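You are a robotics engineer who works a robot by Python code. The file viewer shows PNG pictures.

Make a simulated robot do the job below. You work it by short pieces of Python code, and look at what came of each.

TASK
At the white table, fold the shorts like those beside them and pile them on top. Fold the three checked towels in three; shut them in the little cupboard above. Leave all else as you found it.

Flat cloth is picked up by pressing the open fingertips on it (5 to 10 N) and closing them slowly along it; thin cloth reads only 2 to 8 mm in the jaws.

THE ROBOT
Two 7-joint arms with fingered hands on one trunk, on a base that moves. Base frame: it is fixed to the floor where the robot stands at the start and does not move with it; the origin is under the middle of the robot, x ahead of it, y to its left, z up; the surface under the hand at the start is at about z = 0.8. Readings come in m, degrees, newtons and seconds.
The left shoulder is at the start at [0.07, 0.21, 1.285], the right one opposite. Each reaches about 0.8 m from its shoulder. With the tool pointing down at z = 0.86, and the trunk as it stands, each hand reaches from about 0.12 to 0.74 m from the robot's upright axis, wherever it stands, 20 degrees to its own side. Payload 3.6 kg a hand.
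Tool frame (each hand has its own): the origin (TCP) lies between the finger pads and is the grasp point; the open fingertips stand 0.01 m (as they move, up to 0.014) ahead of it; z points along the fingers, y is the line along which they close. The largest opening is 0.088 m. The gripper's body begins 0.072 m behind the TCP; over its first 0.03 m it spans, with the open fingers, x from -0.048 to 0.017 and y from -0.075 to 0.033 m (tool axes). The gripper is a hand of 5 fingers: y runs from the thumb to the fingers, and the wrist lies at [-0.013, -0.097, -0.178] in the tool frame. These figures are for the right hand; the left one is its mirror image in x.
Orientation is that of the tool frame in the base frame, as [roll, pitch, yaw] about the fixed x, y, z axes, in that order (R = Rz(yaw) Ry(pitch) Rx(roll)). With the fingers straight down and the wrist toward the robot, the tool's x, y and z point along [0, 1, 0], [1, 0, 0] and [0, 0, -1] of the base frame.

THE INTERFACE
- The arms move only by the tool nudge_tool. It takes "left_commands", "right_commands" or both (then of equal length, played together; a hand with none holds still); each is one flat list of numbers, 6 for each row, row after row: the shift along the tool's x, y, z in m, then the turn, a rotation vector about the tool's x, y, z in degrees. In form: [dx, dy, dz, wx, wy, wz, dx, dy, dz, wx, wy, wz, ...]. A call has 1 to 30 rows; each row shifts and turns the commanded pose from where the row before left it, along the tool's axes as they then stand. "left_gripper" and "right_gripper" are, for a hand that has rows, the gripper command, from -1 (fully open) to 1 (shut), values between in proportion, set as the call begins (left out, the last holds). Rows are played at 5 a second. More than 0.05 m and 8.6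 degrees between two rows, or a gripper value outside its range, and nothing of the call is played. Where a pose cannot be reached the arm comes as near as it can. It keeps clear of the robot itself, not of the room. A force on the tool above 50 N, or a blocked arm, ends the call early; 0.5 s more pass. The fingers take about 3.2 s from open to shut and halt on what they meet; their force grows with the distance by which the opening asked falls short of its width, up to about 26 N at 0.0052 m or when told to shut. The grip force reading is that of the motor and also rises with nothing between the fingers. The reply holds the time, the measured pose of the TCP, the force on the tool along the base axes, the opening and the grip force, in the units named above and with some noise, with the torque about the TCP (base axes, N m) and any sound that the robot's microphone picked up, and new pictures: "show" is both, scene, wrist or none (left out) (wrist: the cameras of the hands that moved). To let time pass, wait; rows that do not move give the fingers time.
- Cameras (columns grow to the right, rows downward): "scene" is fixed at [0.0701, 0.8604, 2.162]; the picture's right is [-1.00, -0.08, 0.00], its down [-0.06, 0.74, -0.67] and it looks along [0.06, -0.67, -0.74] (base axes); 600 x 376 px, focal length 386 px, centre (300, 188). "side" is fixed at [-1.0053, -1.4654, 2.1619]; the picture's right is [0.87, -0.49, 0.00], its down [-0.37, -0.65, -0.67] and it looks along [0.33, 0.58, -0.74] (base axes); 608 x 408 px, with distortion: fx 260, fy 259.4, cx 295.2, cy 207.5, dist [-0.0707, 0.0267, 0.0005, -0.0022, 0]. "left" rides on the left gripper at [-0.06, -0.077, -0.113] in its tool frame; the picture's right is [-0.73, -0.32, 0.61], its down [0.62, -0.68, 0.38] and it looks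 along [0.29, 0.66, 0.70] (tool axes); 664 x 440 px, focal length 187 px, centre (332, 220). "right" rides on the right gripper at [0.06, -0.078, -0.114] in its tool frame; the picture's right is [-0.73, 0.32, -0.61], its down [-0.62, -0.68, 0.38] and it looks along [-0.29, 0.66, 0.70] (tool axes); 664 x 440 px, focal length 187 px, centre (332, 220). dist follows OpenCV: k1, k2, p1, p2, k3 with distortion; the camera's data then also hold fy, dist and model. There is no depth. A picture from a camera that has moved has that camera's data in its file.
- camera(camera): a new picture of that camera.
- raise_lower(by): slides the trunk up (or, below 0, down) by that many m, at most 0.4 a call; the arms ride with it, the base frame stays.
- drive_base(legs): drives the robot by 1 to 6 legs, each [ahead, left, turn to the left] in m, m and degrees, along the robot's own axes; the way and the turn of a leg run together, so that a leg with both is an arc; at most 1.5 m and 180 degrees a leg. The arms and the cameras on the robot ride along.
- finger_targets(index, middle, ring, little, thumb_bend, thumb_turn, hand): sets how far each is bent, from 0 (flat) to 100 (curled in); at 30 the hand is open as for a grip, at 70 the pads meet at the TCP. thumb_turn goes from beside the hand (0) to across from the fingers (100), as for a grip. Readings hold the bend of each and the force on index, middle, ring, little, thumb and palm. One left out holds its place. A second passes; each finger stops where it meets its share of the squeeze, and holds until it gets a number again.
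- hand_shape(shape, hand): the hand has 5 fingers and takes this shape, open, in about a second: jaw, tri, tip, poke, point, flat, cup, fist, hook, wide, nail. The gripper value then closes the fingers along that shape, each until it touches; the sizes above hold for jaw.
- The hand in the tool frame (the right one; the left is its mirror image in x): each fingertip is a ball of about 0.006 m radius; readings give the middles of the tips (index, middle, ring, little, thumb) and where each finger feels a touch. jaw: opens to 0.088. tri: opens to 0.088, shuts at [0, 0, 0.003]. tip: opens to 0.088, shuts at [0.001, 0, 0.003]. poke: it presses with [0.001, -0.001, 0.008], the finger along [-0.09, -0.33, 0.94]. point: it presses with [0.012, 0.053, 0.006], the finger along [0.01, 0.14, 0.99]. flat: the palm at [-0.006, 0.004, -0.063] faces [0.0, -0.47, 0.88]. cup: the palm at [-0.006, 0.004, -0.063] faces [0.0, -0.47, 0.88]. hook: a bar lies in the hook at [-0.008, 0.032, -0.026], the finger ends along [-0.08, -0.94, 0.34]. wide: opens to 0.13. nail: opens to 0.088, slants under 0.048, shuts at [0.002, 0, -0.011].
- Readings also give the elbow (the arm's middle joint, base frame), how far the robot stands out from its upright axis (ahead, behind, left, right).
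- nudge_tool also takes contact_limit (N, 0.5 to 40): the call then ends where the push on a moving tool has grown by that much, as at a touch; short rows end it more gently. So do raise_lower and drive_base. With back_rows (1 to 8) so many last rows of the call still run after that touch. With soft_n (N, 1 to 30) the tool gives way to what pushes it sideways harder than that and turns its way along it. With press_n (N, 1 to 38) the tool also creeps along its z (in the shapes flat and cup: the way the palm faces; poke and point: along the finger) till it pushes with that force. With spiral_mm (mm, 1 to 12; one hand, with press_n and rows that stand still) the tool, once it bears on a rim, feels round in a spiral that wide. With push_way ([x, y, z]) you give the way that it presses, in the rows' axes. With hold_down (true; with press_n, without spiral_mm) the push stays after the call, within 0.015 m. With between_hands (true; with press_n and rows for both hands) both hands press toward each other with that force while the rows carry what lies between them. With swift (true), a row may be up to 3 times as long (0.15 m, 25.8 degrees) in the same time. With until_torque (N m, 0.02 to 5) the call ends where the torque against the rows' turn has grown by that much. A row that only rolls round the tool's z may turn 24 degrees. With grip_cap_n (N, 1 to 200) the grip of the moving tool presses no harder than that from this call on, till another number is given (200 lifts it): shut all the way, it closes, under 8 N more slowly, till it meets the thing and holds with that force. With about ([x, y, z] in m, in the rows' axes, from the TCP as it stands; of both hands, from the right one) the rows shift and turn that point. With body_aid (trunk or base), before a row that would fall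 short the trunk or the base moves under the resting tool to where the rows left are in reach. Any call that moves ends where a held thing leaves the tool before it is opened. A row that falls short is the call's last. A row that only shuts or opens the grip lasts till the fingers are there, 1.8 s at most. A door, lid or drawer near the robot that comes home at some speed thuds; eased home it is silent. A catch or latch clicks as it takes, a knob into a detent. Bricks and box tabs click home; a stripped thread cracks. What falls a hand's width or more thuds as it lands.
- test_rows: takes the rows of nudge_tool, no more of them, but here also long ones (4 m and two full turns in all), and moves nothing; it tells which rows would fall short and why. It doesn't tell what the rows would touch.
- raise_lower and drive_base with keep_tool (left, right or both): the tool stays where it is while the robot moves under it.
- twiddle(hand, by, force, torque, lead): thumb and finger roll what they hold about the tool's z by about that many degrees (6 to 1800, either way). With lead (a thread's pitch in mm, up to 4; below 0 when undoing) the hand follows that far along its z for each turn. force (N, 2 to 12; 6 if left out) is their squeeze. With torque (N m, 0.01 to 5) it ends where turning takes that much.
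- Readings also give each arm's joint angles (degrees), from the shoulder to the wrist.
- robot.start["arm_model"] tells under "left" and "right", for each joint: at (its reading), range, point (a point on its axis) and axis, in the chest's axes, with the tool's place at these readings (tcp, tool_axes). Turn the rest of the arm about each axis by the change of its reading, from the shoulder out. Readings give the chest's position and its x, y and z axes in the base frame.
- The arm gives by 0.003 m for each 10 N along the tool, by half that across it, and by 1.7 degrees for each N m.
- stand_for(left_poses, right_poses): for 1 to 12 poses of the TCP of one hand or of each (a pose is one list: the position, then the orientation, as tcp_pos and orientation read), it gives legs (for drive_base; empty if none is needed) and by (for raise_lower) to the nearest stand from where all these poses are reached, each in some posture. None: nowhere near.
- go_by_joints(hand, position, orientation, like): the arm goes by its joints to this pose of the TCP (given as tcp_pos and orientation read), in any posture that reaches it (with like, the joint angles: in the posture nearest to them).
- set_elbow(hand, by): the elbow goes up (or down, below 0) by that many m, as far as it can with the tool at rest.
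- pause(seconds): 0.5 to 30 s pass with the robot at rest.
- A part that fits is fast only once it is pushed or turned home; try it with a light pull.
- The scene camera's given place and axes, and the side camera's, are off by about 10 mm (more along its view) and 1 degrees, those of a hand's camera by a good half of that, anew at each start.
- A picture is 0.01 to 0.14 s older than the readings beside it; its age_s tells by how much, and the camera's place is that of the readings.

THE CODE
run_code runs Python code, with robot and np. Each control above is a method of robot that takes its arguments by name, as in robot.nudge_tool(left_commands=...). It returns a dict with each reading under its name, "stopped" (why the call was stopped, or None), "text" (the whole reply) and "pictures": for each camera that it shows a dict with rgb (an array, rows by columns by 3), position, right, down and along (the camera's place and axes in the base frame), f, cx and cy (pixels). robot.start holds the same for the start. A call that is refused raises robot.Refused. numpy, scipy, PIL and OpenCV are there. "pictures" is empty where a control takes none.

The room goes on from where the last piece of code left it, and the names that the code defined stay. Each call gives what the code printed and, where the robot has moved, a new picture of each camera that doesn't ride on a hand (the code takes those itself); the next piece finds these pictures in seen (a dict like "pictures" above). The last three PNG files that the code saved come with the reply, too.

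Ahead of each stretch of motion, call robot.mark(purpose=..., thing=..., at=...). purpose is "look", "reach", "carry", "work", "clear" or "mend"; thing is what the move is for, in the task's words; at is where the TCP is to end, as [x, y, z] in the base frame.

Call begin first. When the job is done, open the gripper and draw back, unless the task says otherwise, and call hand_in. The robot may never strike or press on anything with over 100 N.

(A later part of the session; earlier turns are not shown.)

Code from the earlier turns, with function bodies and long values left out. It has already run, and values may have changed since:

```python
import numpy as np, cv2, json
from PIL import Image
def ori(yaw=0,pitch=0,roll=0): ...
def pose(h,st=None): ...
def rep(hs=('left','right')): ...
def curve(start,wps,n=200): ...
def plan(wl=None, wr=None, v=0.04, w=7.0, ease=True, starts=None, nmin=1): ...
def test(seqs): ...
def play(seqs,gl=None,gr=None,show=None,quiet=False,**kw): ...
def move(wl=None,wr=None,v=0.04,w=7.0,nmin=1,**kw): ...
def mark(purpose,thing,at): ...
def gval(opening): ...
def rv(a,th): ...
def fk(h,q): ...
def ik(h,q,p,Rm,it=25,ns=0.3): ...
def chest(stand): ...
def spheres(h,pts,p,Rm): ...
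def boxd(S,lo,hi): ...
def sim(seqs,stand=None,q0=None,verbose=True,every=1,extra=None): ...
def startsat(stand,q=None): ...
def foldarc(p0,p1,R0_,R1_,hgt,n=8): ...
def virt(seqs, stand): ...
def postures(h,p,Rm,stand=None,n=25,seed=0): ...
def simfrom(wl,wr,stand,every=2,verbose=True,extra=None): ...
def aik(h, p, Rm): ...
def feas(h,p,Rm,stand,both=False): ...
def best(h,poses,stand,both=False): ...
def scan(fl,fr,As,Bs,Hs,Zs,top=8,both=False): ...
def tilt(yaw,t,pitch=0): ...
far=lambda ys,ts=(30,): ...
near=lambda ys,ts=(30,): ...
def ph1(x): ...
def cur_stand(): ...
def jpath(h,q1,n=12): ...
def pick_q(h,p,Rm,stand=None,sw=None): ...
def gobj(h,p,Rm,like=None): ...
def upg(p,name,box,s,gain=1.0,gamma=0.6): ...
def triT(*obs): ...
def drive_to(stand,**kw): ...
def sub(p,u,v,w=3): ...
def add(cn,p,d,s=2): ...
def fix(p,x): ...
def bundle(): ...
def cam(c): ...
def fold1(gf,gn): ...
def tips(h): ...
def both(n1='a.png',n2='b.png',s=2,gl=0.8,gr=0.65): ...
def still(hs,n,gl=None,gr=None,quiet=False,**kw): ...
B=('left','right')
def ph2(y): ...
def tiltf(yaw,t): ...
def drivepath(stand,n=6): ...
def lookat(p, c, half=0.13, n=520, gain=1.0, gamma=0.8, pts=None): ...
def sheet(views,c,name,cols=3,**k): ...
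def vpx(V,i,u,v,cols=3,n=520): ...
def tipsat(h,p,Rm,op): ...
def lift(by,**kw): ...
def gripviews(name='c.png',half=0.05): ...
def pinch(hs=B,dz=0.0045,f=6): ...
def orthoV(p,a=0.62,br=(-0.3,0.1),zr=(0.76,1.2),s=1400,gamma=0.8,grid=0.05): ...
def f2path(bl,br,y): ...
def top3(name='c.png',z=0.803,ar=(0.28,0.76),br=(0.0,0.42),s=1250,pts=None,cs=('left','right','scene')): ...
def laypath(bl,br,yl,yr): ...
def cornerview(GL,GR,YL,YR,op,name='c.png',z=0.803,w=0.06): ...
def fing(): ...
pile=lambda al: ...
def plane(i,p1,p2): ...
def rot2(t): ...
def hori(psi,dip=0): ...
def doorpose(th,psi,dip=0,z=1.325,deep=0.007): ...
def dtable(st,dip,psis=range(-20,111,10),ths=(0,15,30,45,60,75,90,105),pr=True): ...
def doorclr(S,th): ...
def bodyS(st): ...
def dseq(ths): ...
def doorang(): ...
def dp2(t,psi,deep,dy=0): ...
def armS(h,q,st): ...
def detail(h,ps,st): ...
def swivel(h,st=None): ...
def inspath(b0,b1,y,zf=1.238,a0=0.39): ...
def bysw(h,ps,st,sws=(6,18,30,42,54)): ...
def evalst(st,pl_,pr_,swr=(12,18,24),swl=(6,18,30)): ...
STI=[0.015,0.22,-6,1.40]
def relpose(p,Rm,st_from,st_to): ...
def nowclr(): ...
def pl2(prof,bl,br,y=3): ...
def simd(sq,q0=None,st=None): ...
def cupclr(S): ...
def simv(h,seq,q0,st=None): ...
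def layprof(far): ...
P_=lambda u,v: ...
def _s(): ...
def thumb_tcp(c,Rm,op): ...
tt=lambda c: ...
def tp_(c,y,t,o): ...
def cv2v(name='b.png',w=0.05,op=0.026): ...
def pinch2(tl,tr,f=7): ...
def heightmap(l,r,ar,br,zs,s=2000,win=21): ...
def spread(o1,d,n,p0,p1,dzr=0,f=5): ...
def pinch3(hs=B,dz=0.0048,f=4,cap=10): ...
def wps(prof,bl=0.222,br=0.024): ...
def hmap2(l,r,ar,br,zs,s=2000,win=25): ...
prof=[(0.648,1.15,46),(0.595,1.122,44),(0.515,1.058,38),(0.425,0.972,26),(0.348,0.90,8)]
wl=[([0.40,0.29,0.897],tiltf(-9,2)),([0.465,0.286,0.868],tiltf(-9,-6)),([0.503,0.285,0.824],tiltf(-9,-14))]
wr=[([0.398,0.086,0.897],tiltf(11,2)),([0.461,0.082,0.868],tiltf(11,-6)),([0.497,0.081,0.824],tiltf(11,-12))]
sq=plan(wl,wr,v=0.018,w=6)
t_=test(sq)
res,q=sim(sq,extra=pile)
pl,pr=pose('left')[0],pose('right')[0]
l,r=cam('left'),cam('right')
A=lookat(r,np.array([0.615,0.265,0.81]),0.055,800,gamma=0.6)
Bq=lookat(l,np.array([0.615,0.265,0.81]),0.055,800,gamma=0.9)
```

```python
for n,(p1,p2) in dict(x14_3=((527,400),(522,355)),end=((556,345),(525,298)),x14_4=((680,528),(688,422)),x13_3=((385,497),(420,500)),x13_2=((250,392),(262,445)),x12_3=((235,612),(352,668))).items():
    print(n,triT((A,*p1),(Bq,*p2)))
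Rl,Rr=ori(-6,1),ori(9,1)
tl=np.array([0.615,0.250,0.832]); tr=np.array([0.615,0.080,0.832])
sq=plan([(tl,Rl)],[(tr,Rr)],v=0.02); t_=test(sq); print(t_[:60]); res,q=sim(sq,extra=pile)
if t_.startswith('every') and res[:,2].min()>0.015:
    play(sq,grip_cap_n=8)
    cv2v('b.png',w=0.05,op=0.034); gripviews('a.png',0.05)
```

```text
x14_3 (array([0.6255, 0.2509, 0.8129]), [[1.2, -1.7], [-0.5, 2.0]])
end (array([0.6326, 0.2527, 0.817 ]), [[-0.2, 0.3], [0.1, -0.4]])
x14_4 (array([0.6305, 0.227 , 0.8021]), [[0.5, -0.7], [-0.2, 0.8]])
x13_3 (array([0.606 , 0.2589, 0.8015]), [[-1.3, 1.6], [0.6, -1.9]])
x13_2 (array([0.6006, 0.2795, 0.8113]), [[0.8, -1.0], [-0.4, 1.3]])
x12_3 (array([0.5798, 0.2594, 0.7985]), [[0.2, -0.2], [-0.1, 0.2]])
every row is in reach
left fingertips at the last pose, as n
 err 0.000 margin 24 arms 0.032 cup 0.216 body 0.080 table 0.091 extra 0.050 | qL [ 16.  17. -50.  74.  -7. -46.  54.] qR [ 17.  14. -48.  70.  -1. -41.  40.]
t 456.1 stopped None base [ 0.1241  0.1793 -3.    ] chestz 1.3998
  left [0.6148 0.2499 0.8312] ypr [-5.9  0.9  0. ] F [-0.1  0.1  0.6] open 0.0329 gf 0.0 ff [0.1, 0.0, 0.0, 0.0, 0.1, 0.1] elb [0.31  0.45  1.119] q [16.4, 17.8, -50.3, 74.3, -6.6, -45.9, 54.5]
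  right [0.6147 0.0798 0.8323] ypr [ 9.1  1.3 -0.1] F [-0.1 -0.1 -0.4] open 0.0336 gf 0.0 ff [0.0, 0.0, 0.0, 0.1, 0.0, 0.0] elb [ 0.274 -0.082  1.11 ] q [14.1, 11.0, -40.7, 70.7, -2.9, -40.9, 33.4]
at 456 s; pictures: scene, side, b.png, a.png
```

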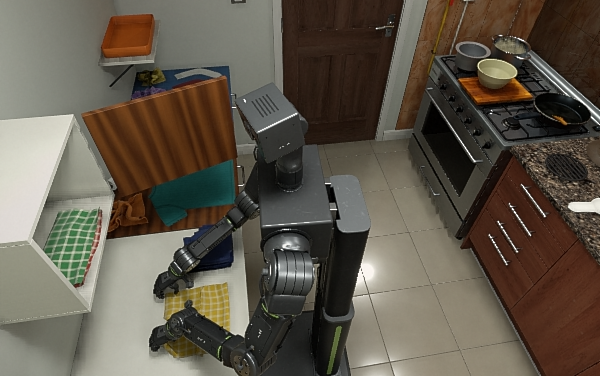

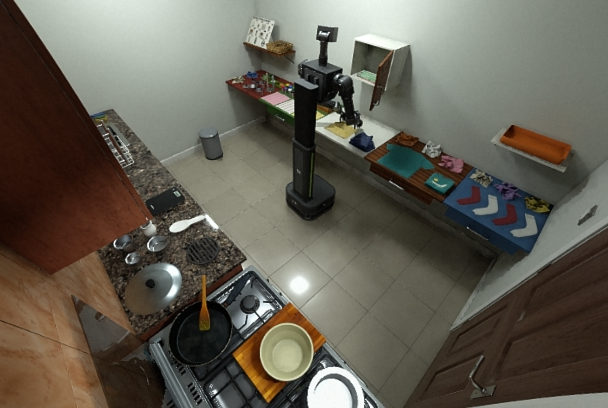

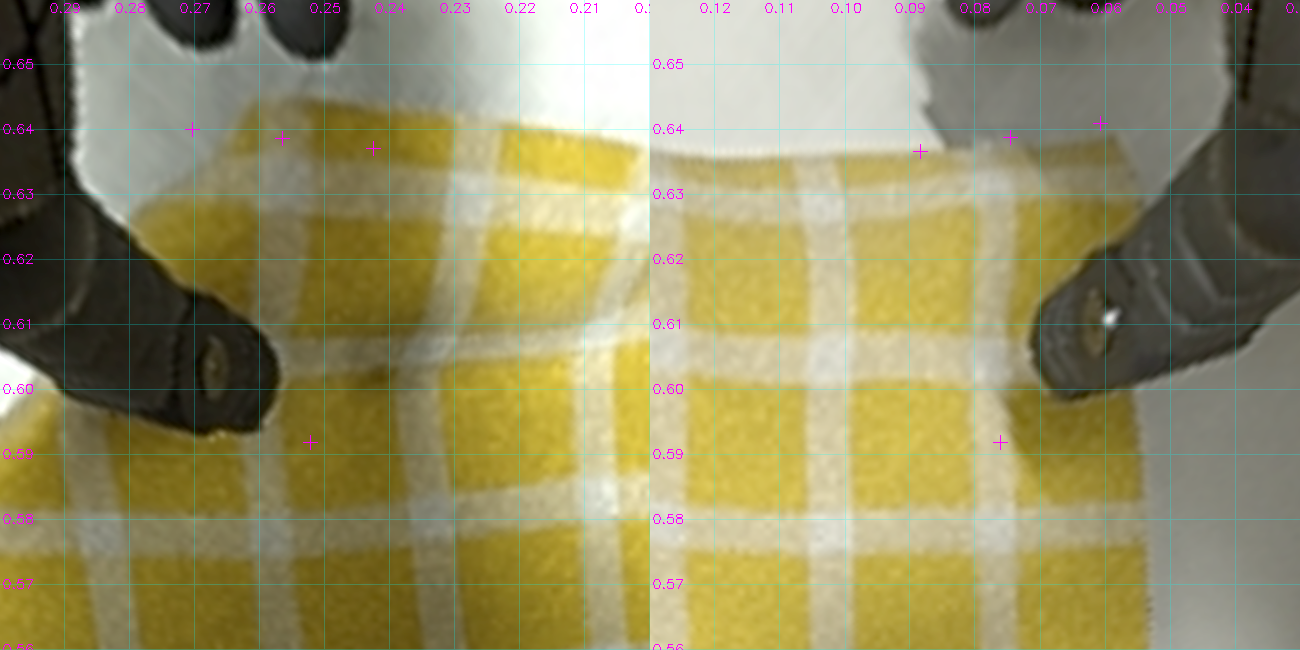

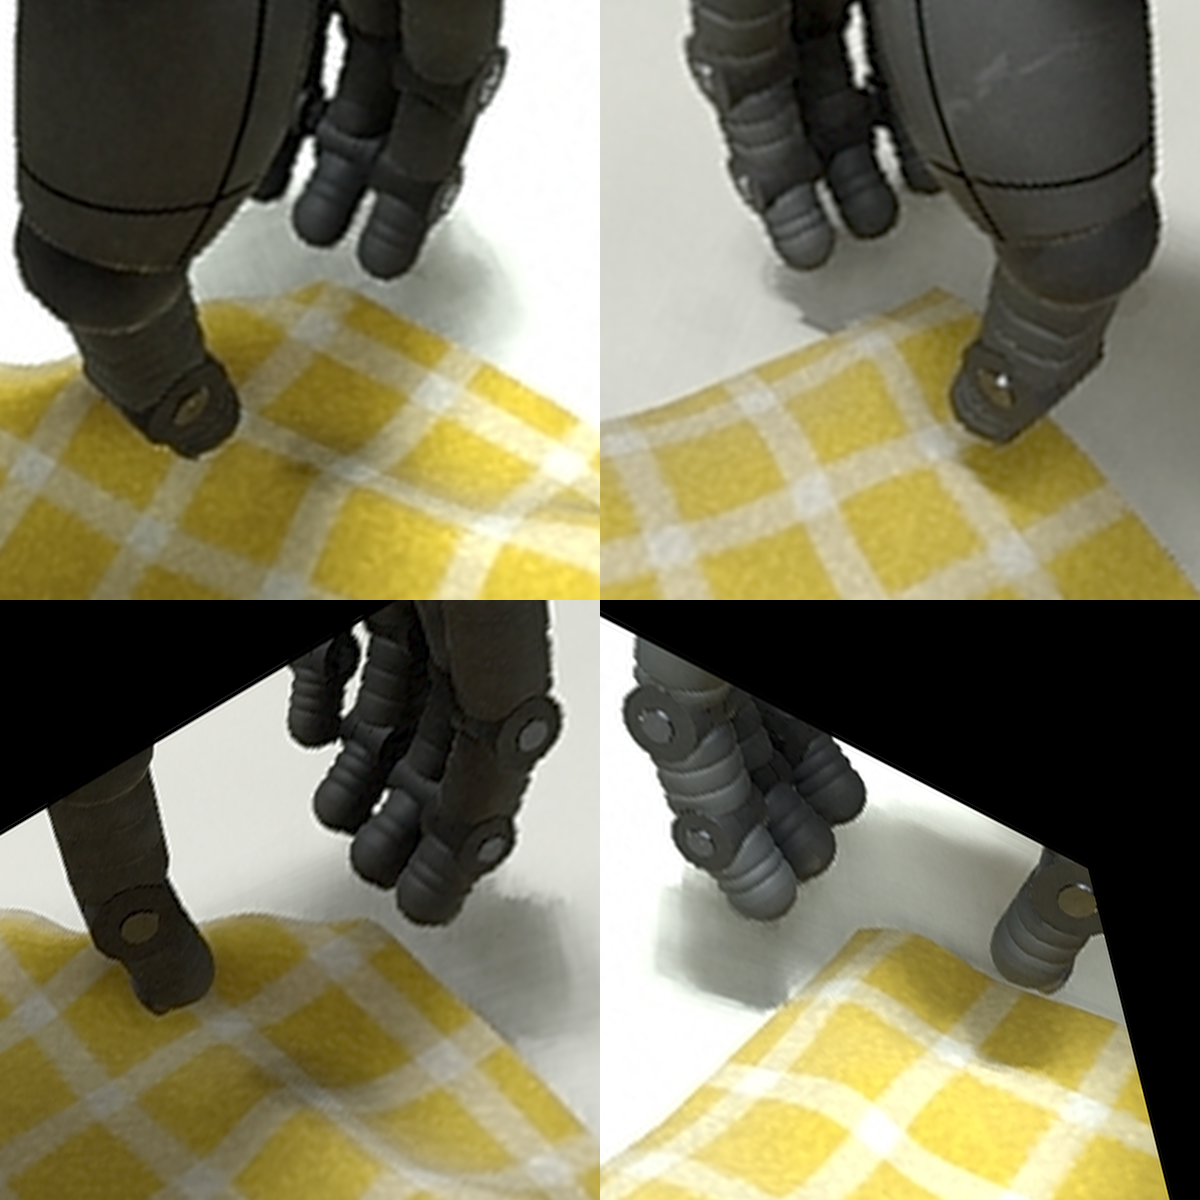

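```python
tl=np.array([0.618,0.248,0.817]); tr=np.array([0.6145,0.080,0.817])
move([(tl,Rl)],[(tr,Rr)],v=0.008,quiet=True)
pinch2(tl-[0,0,0.0052],tr-[0,0,0.005],f=5)
mark('work','yellow towel',[0.415,0.25,0.829])
pl,pr=pose('left')[0],pose('right')[0]
move([(pl+np.array([-0.013,0,0.04]),tiltf(-7,7))],[(pr+np.array([-0.012,0,0.04]),tiltf(9,7))],v=0.014); fing()
gripviews('b.png',0.06)
```

```text
[('left', np.float64(0.8127), 1.0), ('right', np.float64(0.8096), 9.9)]
t 460.9 stopped None base [ 0.1242  0.1793 -3.    ] chestz 1.3998
  left [0.618  0.2472 0.8125] ypr [-5.9  1.   0. ] F [-0.8 -0.5  5.2] open 0.0 gf 8.0 ff [0.0, 0.3, 0.1, 0.0, 0.0, 0.0] elb [0.315 0.436 1.117] q [17.3, 15.1, -50.2, 67.4, -8.2, -41.7, 55.3]
  right [0.6145 0.0803 0.8106] ypr [ 8.7  0.9 -0. ] F [-0.   0.2  4. ] open 0.0 gf 7.7 ff [0.1, 1.0, 0.1, 0.0, 0.0, 0.0] elb [ 0.281 -0.07   1.11 ] q [15.2, 8.7, -40.4, 63.5, -4.1, -36.4, 34.0]
left 8.0 0.0 [[-0.006, 0.0052, 0.0049], [0.0093, 0.0003, 0.0052], [0.0002, -0.0073, 0.0046]]
right 7.7 0.0 [[0.0055, 0.0039, 0.0046], [-0.0085, 0.0013, 0.0053], [-0.0001, -0.0106, 0.0031]]
t 462.4 stopped None base [ 0.1241  0.1793 -3.    ] chestz 1.3998
  left [0.6051 0.2475 0.8511] ypr [-7.1  7.   0.9] F [ 0.  -1.   0.6] open 0.0 gf 7.9 ff [0.0, 0.0, 0.0, 0.1, 0.1, 0.0] elb [0.286 0.461 1.113] q [11.5, 19.5, -48.7, 82.0, -15.9, -46.0, 57.7]
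  right [0.6028 0.0802 0.8488] ypr [ 9.2  7.  -1. ] F [ 1.4 -0.3  0. ] open 0.0 gf 8.1 ff [0.0, 0.0, 0.0, 0.1, 0.0, 0.0] elb [ 0.244 -0.087  1.103] q [8.1, 12.2, -38.4, 78.7, -11.1, -39.3, 36.5]
left 7.9 0.0 [[-0.006, 0.0052, 0.0049], [0.0093, 0.0003, 0.0052], [0.0002, -0.0073, 0.0046]]
right 8.1 0.0 [[0.005, 0.003, 0.0038], [-0.0085, 0.0013, 0.0053], [-0.0001, -0.0106, 0.0031]]
at 462 s; pictures: scene, side, b.png
```

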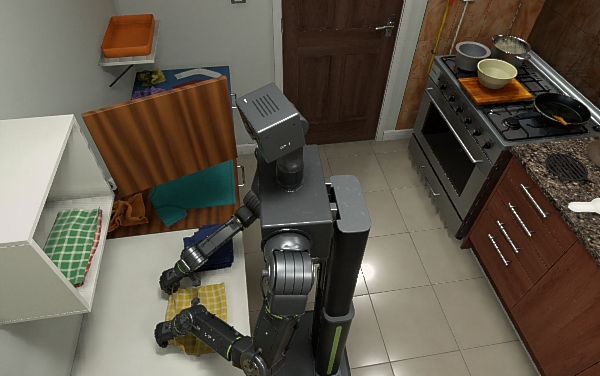

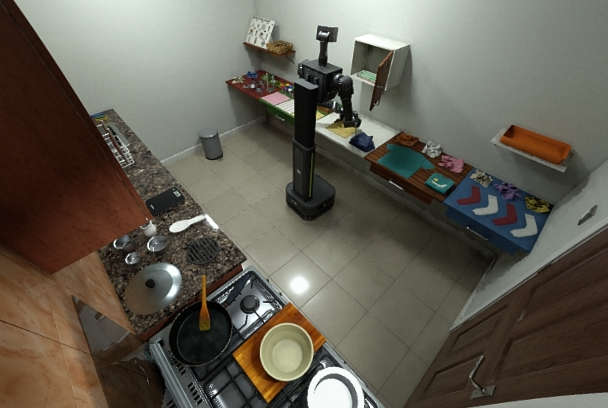

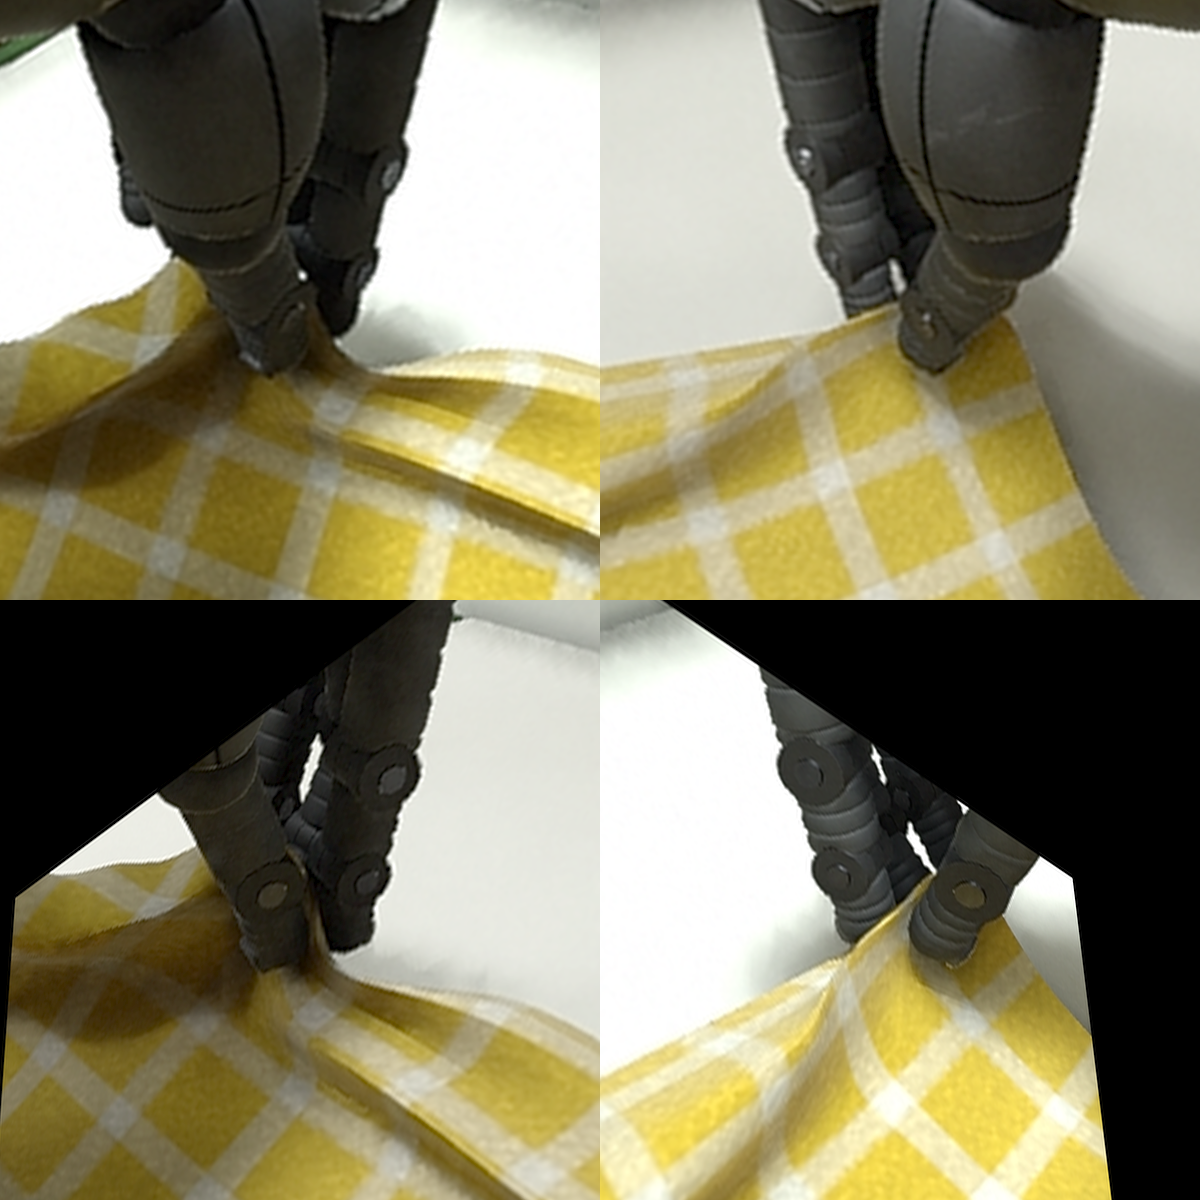

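```python
prof=[(0.572,0.886,14),(0.518,0.903,24),(0.462,0.884,32),(0.428,0.85,37),(0.419,0.829,38)]
wl=[([a,0.248,z],tiltf(-9,t)) for a,z,t in prof]; wr=[([a,0.080,z],tiltf(10,t)) for a,z,t in prof]
sq=plan(wl,wr,v=0.018,w=6); t_=test(sq); print(t_[:60]); res,q=sim(sq,extra=pile)
if t_.startswith('every') and res[:,2].min()>0.015 and res[:,6].min()>0.015:
    play(sq); fing()
    top3('c.png',z=0.812,ar=(0.33,0.62),br=(0.0,0.38),s=1700)
    gripviews('b.png',0.07)
```

```text
every row is in reach
left fingertips at the last pose, as n
 err 0.000 margin 24 arms 0.032 cup 0.231 body 0.052 table 0.045 extra 0.042 | qL [-15.  21. -59.  78. -99. -57. 119.] qR [-11.  25. -63.  79. -98. -54. 119.]
t 466.7 stopped None base [ 0.1241  0.1793 -3.    ] chestz 1.4
  left [0.4185 0.2483 0.8293] ypr [-11.8  37.3   7.5] F [-1.3 -0.6 -0.2] open 0.0 gf 7.9 ff [0.0, 0.0, 0.0, 0.1, 0.0, 0.0] elb [0.144 0.47  1.111] q [-15.7, 20.3, -57.1, 78.3, -99.4, -56.0, 118.4]
  right [0.4183 0.0804 0.8284] ypr [12.7 37.2 -7.8] F [1.5 1.4 1.5] open 0.0 gf 7.9 ff [0.0, 0.0, 0.0, 0.1, 0.0, 0.0] elb [ 0.091 -0.103  1.113] q [-20.9, 17.2, -44.5, 78.8, -115.1, -41.8, 123.8]
left 7.9 0.0 [[-0.006, 0.0052, 0.0049], [0.0093, 0.0003, 0.0052], [0.0002, -0.0073, 0.0046]]
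right 7.9 0.0 [[0.0051, 0.004, 0.0037], [-0.0085, 0.0013, 0.0053], [0.0, -0.0091, 0.0027]]
at 467 s; pictures: scene, side, c.png, b.png
```

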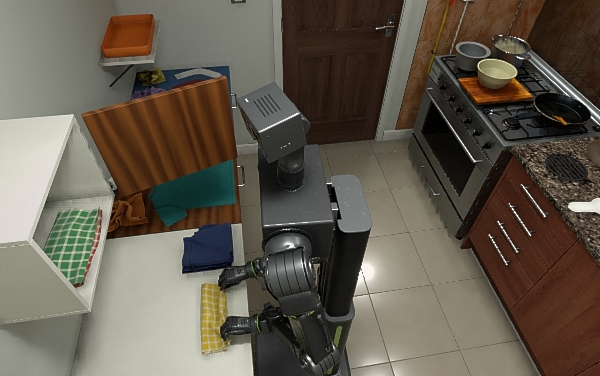

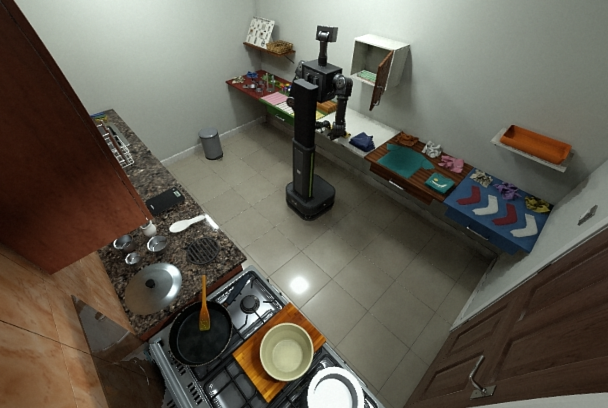

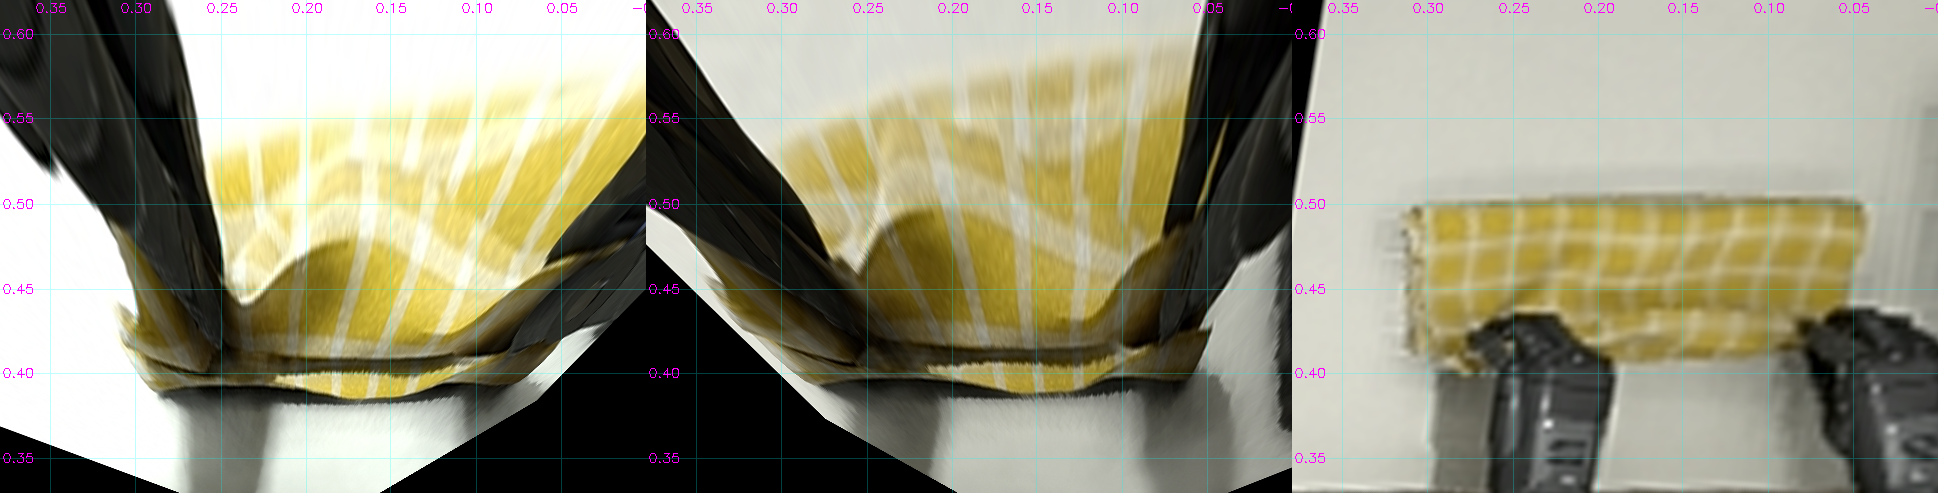

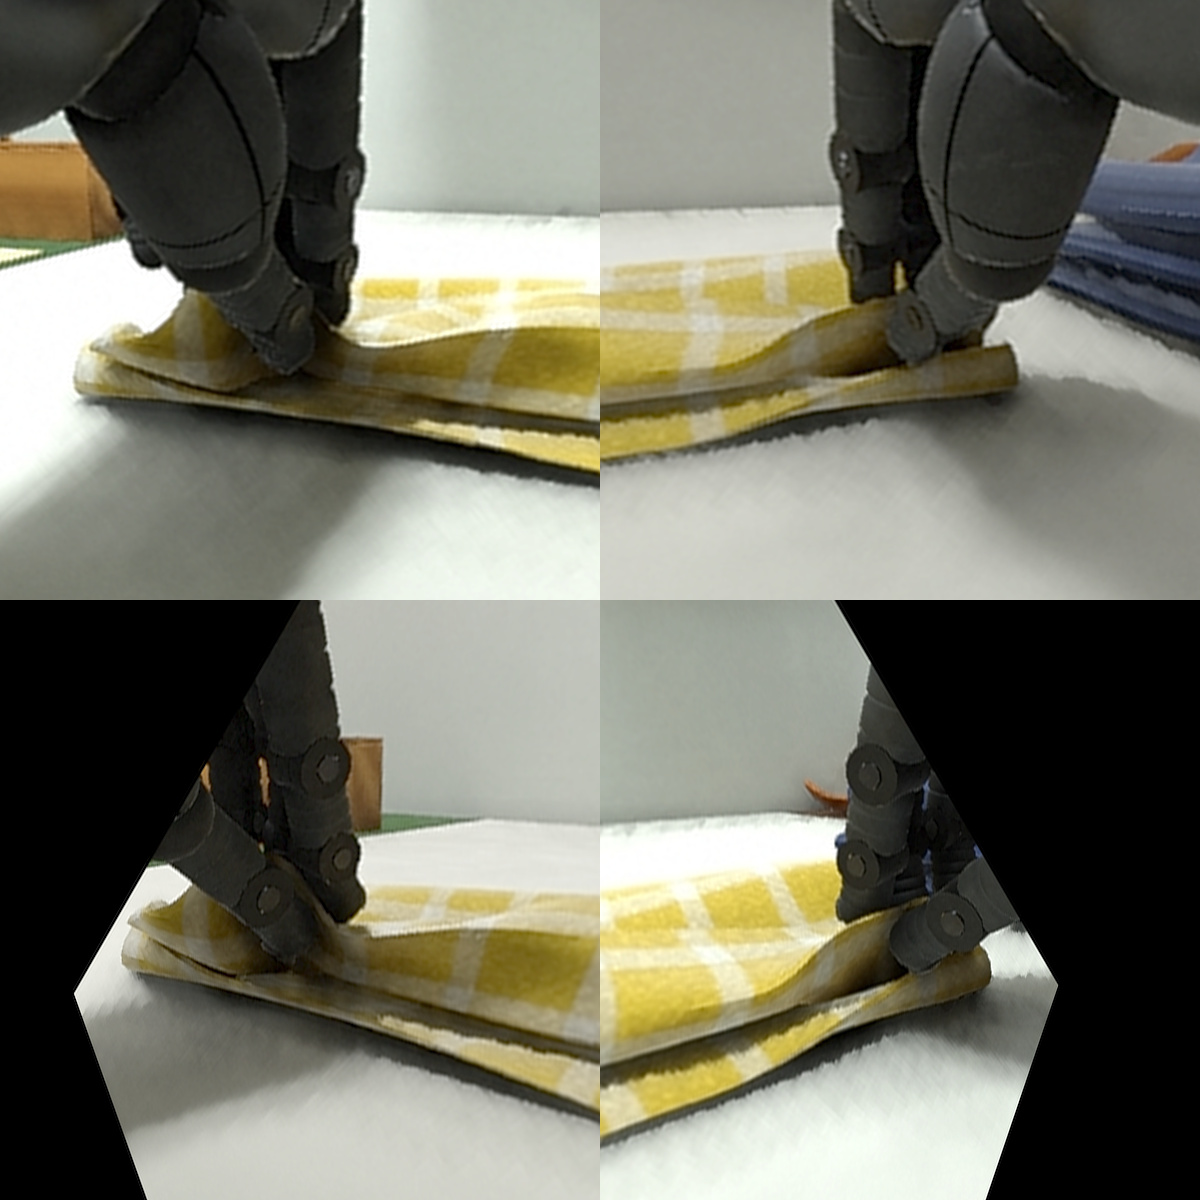

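```python
mark('clear','yellow towel',[0.39,0.27,0.873])
still(B,3,gl=gval(0.03),gr=gval(0.03),quiet=True)
pl,pr=pose('left')[0],pose('right')[0]
move([(pl+np.array([-0.02,0,0.013]),tiltf(-9,36)),(np.array([0.392,0.275,0.873]),tiltf(-6,20))],[(pr+np.array([-0.02,0,0.013]),tiltf(10,36)),(np.array([0.392,0.08,0.873]),tiltf(6,20))],v=0.018)
top3('c.png',z=0.812,ar=(0.33,0.62),br=(0.0,0.38),s=1700)
l,r=cam('left'),cam('right')
V=[lookat(l,np.array([0.43,0.275,0.815]),0.06,640,gamma=1.0),lookat(r,np.array([0.43,0.085,0.815]),0.06,640,gamma=0.65),lookat(r,np.array([0.43,0.275,0.815]),0.06,640,gamma=0.65),lookat(l,np.array([0.43,0.085,0.815]),0.06,640,gamma=1.0)]
Image.fromarray(np.vstack([np.hstack([V[0]['rgb'],V[1]['rgb']]),np.hstack([V[2]['rgb'],V[3]['rgb']])])).save('b.png')
```

```text
t 470.2 stopped None base [ 0.1241  0.1793 -3.    ] chestz 1.4
  left [0.3915 0.2757 0.8725] ypr [-6.5 20.1  1.9] F [-0.1 -0.3  0.4] open 0.0301 gf 0.0 ff [0.1, 0.0, 0.0, 0.0, 0.1, 0.0] elb [0.105 0.52  1.142] q [-26.4, 29.2, -47.8, 106.6, -67.0, -48.1, 88.8]
  right [0.3924 0.0807 0.8733] ypr [ 6.3 20.1 -2.2] F [1.1 1.2 0.7] open 0.0283 gf 0.0 ff [0.1, 0.1, 0.0, 0.0, 0.0, 0.0] elb [ 0.023 -0.083  1.14 ] q [-35.8, 12.9, -30.0, 105.5, -67.3, -26.8, 69.2]
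at 470 s; pictures: scene, side, c.png, b.png
```

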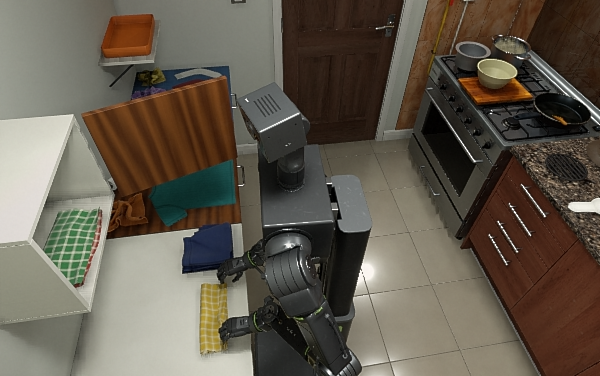

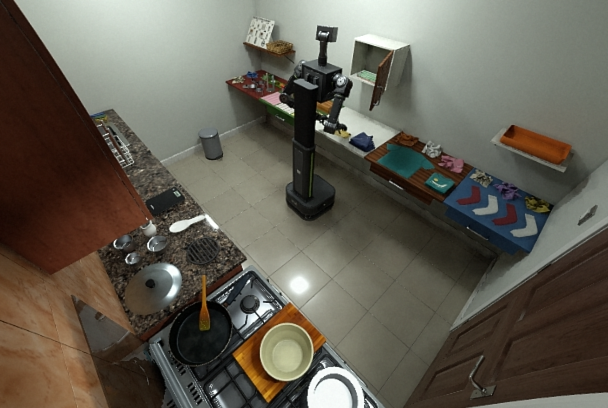

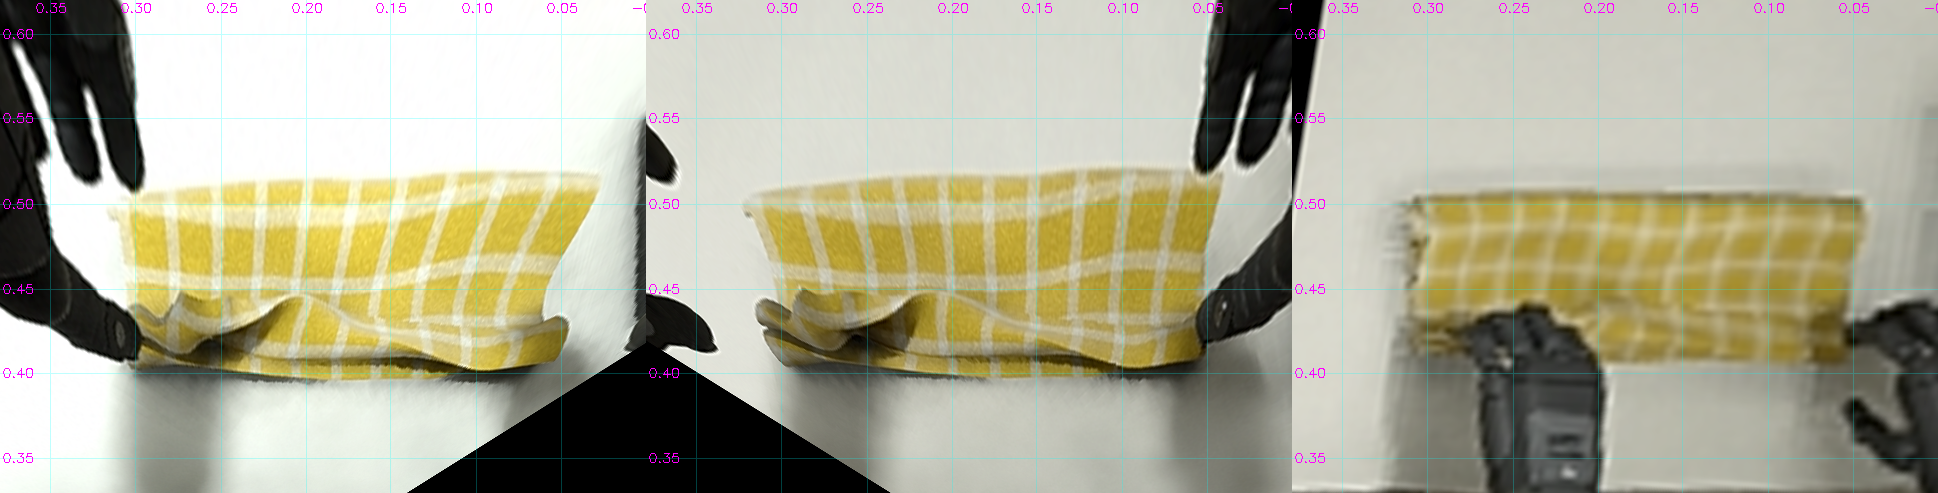

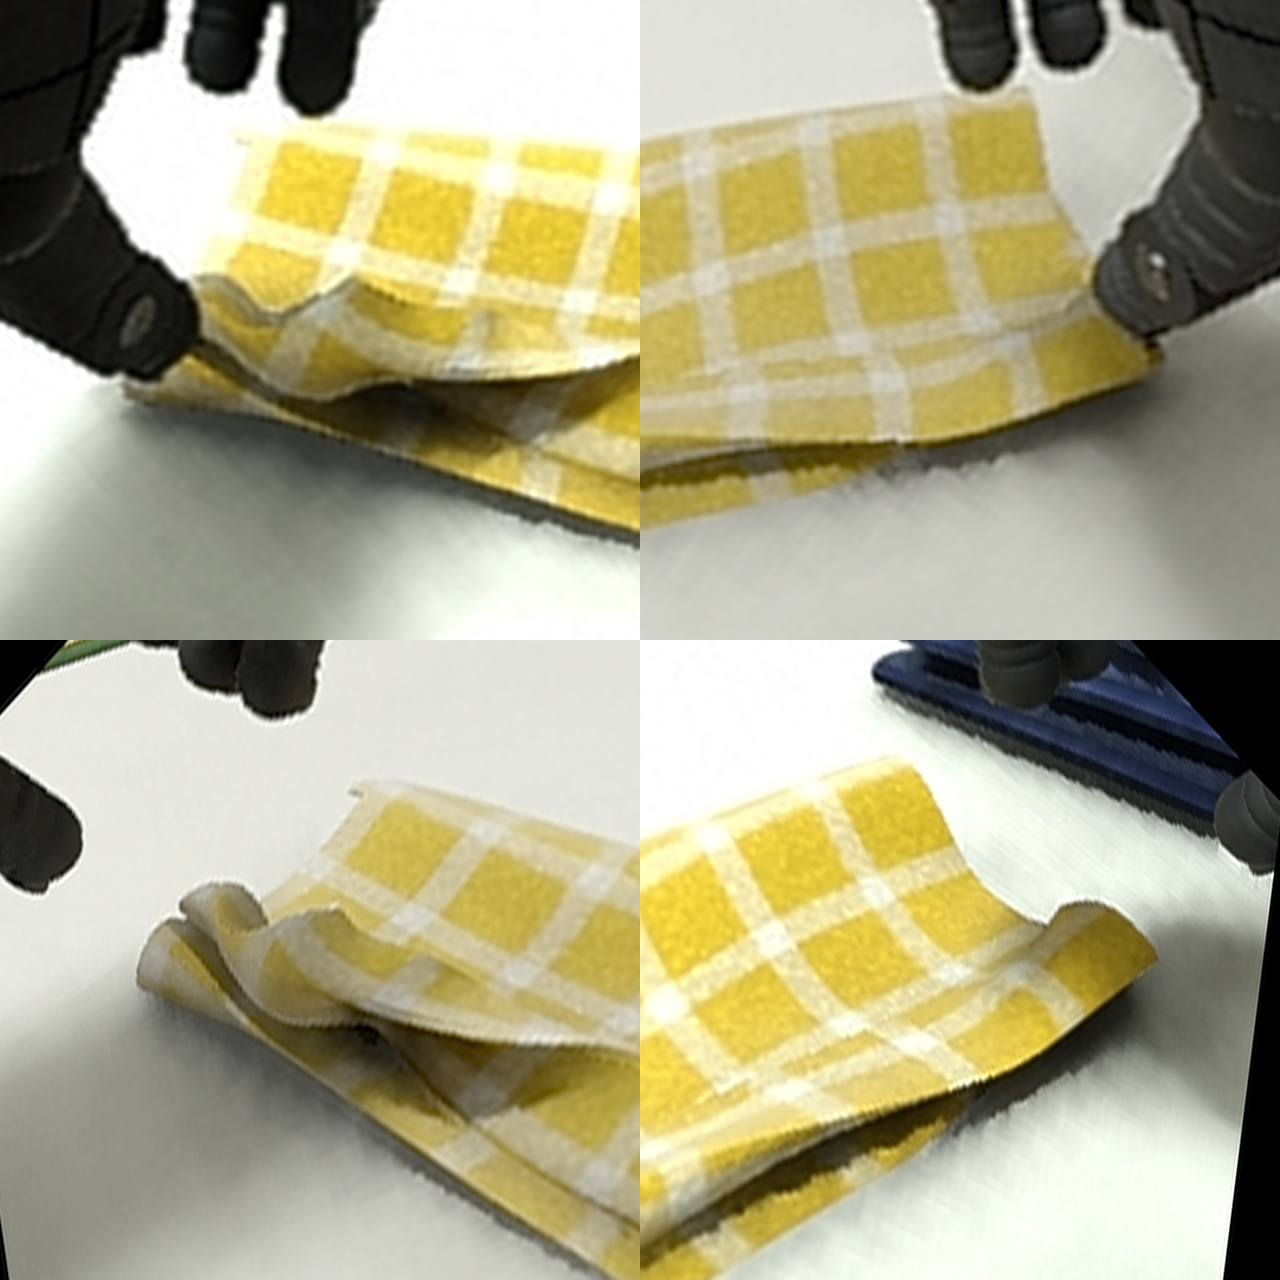

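```python
for n,(p1,p2) in dict(tip=((352,278),(337,268)),ear=((210,278),(215,245)),lip=((320,398),(300,382)),foldL=((130,398),(140,335))).items():
    print(n,triT((V[0],*p1),(V[2],*p2)))
print('cornerR',triT((V[1],1163-640,358),(V[3],1157-640,962-640)))
mark('reach','yellow towel',[0.425,0.28,0.817])
r_=drive_to(STI,keep_tool='both'); print(r_['stopped']); rep(B); nowclr()
top3('c.png',z=0.803,ar=(0.33,0.56),br=(0.01,0.35),s=1900)
```

```text
tip (array([0.426 , 0.2678, 0.8303]), [[0.7, -3.5], [-1.5, 3.2]])
ear (array([0.4201, 0.2923, 0.8286]), [[0.2, -1.2], [-0.5, 1.0]])
lip (array([0.4197, 0.2716, 0.8066]), [[1.5, -5.8], [-3.0, 5.2]])
foldL (array([0.4103, 0.3054, 0.8065]), [[2.4, -8.1], [-4.4, 6.7]])
cornerR (array([0.4107, 0.0515, 0.8108]), [[1.5, 9.8], [-4.1, -8.4]])
None
t 473.3 stopped None base [ 0.0115  0.22   -5.8   ] chestz 1.4002
  left [0.3915 0.2761 0.872 ] ypr [-6.7 19.9  1.9] F [-1.5 -0.1  0.2] open 0.0301 gf 0.1 ff [0.0, 0.1, 0.0, 0.0, 0.1, 0.1] elb [0.074 0.517 1.11 ] q [-11.9, 21.7, -45.3, 98.9, -52.2, -47.4, 77.4]
  right [0.3919 0.0806 0.8726] ypr [ 6.1 19.8 -2.2] F [1.  0.2 0.9] open 0.0283 gf 0.1 ff [0.0, 0.0, 0.1, 0.0, 0.0, 0.0] elb [-0.001 -0.074  1.108] q [-14.7, 18.4, -33.6, 98.1, -40.0, -29.9, 54.8]
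door/cup/swivel {'left': (0.47, 0.404, 18.0), 'right': (0.254, 0.403, 18.0)}
at 473 s; pictures: scene, side, c.png
```

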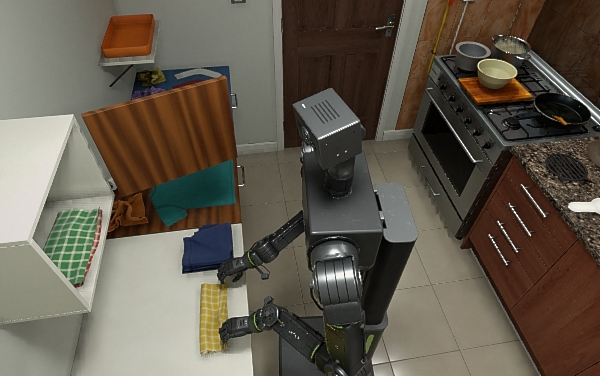

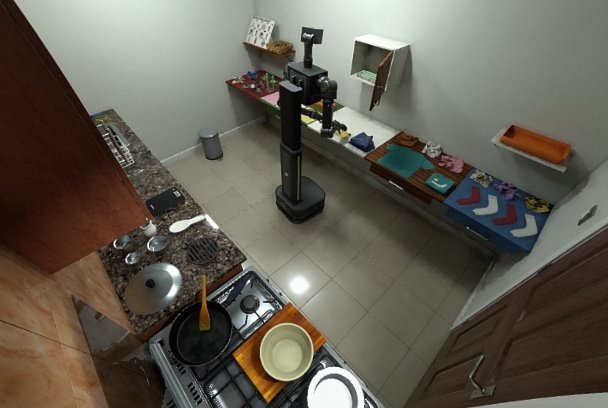

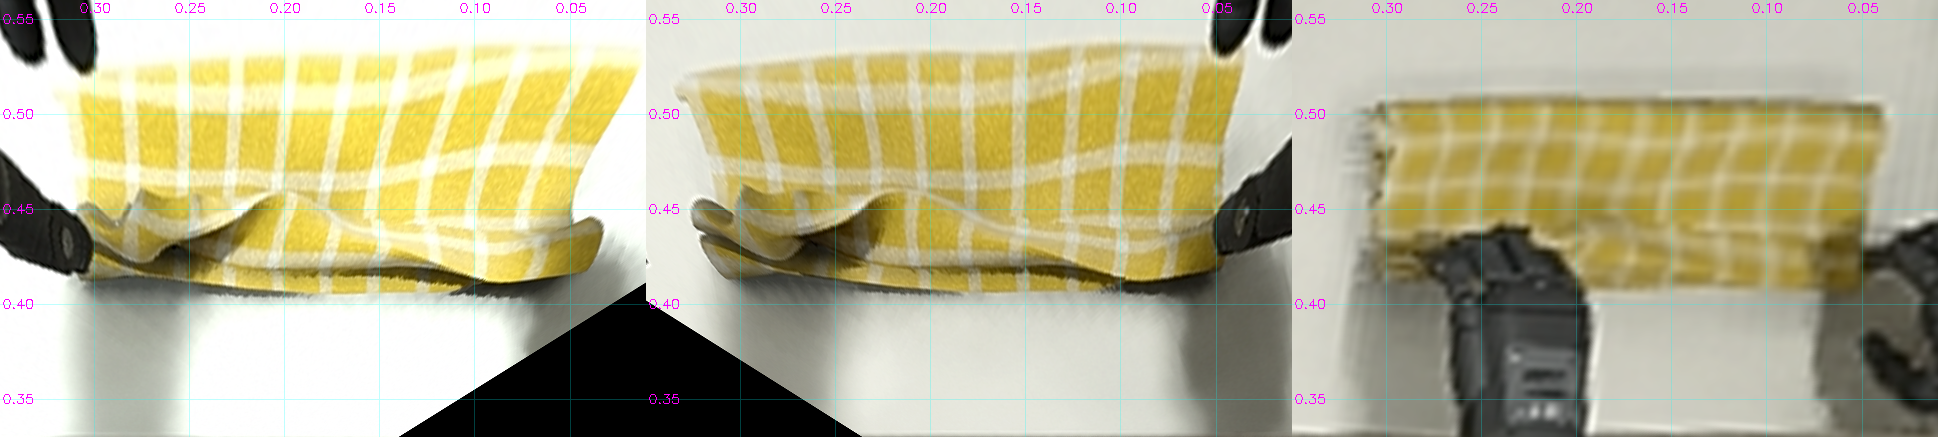

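```python
Rl,Rr=tiltf(-4,8),tiltf(3,8)
opl,opr=0.038,0.034
tl=thumb_tcp([0.399,0.281,0.812],Rl,opl); tr=thumb_tcp([0.397,0.078,0.812],Rr,opr); tl[2]=tr[2]=0.817
print(tl,tr)
sq=plan([(tl+np.array([0.0,0,0.028]),Rl),(tl,Rl)],[(tr+np.array([0.0,0,0.026]),Rr),(tr,Rr)],v=0.014)
t_=test(sq); print(t_[:40]); res,q=sim(sq,extra=pile)
if t_.startswith('every') and res[:,6].min()>0.015:
    play(sq,gl=gval(opl),gr=gval(opr))
    gripviews('b.png',0.06); nowclr()
```

```text
[0.4234 0.2793 0.817 ] [0.4195 0.0792 0.817 ]
every row is in reach
left fingertips at
 err 0.000 margin 32 arms 0.050 cup 0.378 body 0.060 table 0.071 extra 0.041 | qL [ -3.  17. -43.  84. -33. -44.  67.] qR [  1.  20. -44.  83. -24. -37.  56.]
t 475.9 stopped None base [ 0.0116  0.2199 -5.8   ] chestz 1.4002
  left [0.4225 0.2791 0.8176] ypr [-3.8  8.   0.4] F [0.3 0.2 0.4] open 0.0371 gf 0.0 ff [0.1, 0.0, 0.1, 0.0, 0.0, 0.1] elb [0.119 0.493 1.101] q [-2.8, 17.7, -43.7, 85.4, -33.1, -45.2, 69.0]
  right [0.4189 0.0791 0.8178] ypr [ 3.   8.  -0.3] F [ 0.6 -0.4  0.6] open 0.0315 gf 0.0 ff [0.2, 0.1, 0.0, 0.0, 0.1, 0.0] elb [ 0.063 -0.066  1.1  ] q [-2.5, 16.0, -38.0, 83.2, -22.8, -34.8, 48.8]
door/cup/swivel {'left': (0.473, 0.411, 24.0), 'right': (0.227, 0.413, 24.0)}
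at 476 s; pictures: scene, side, b.png
```

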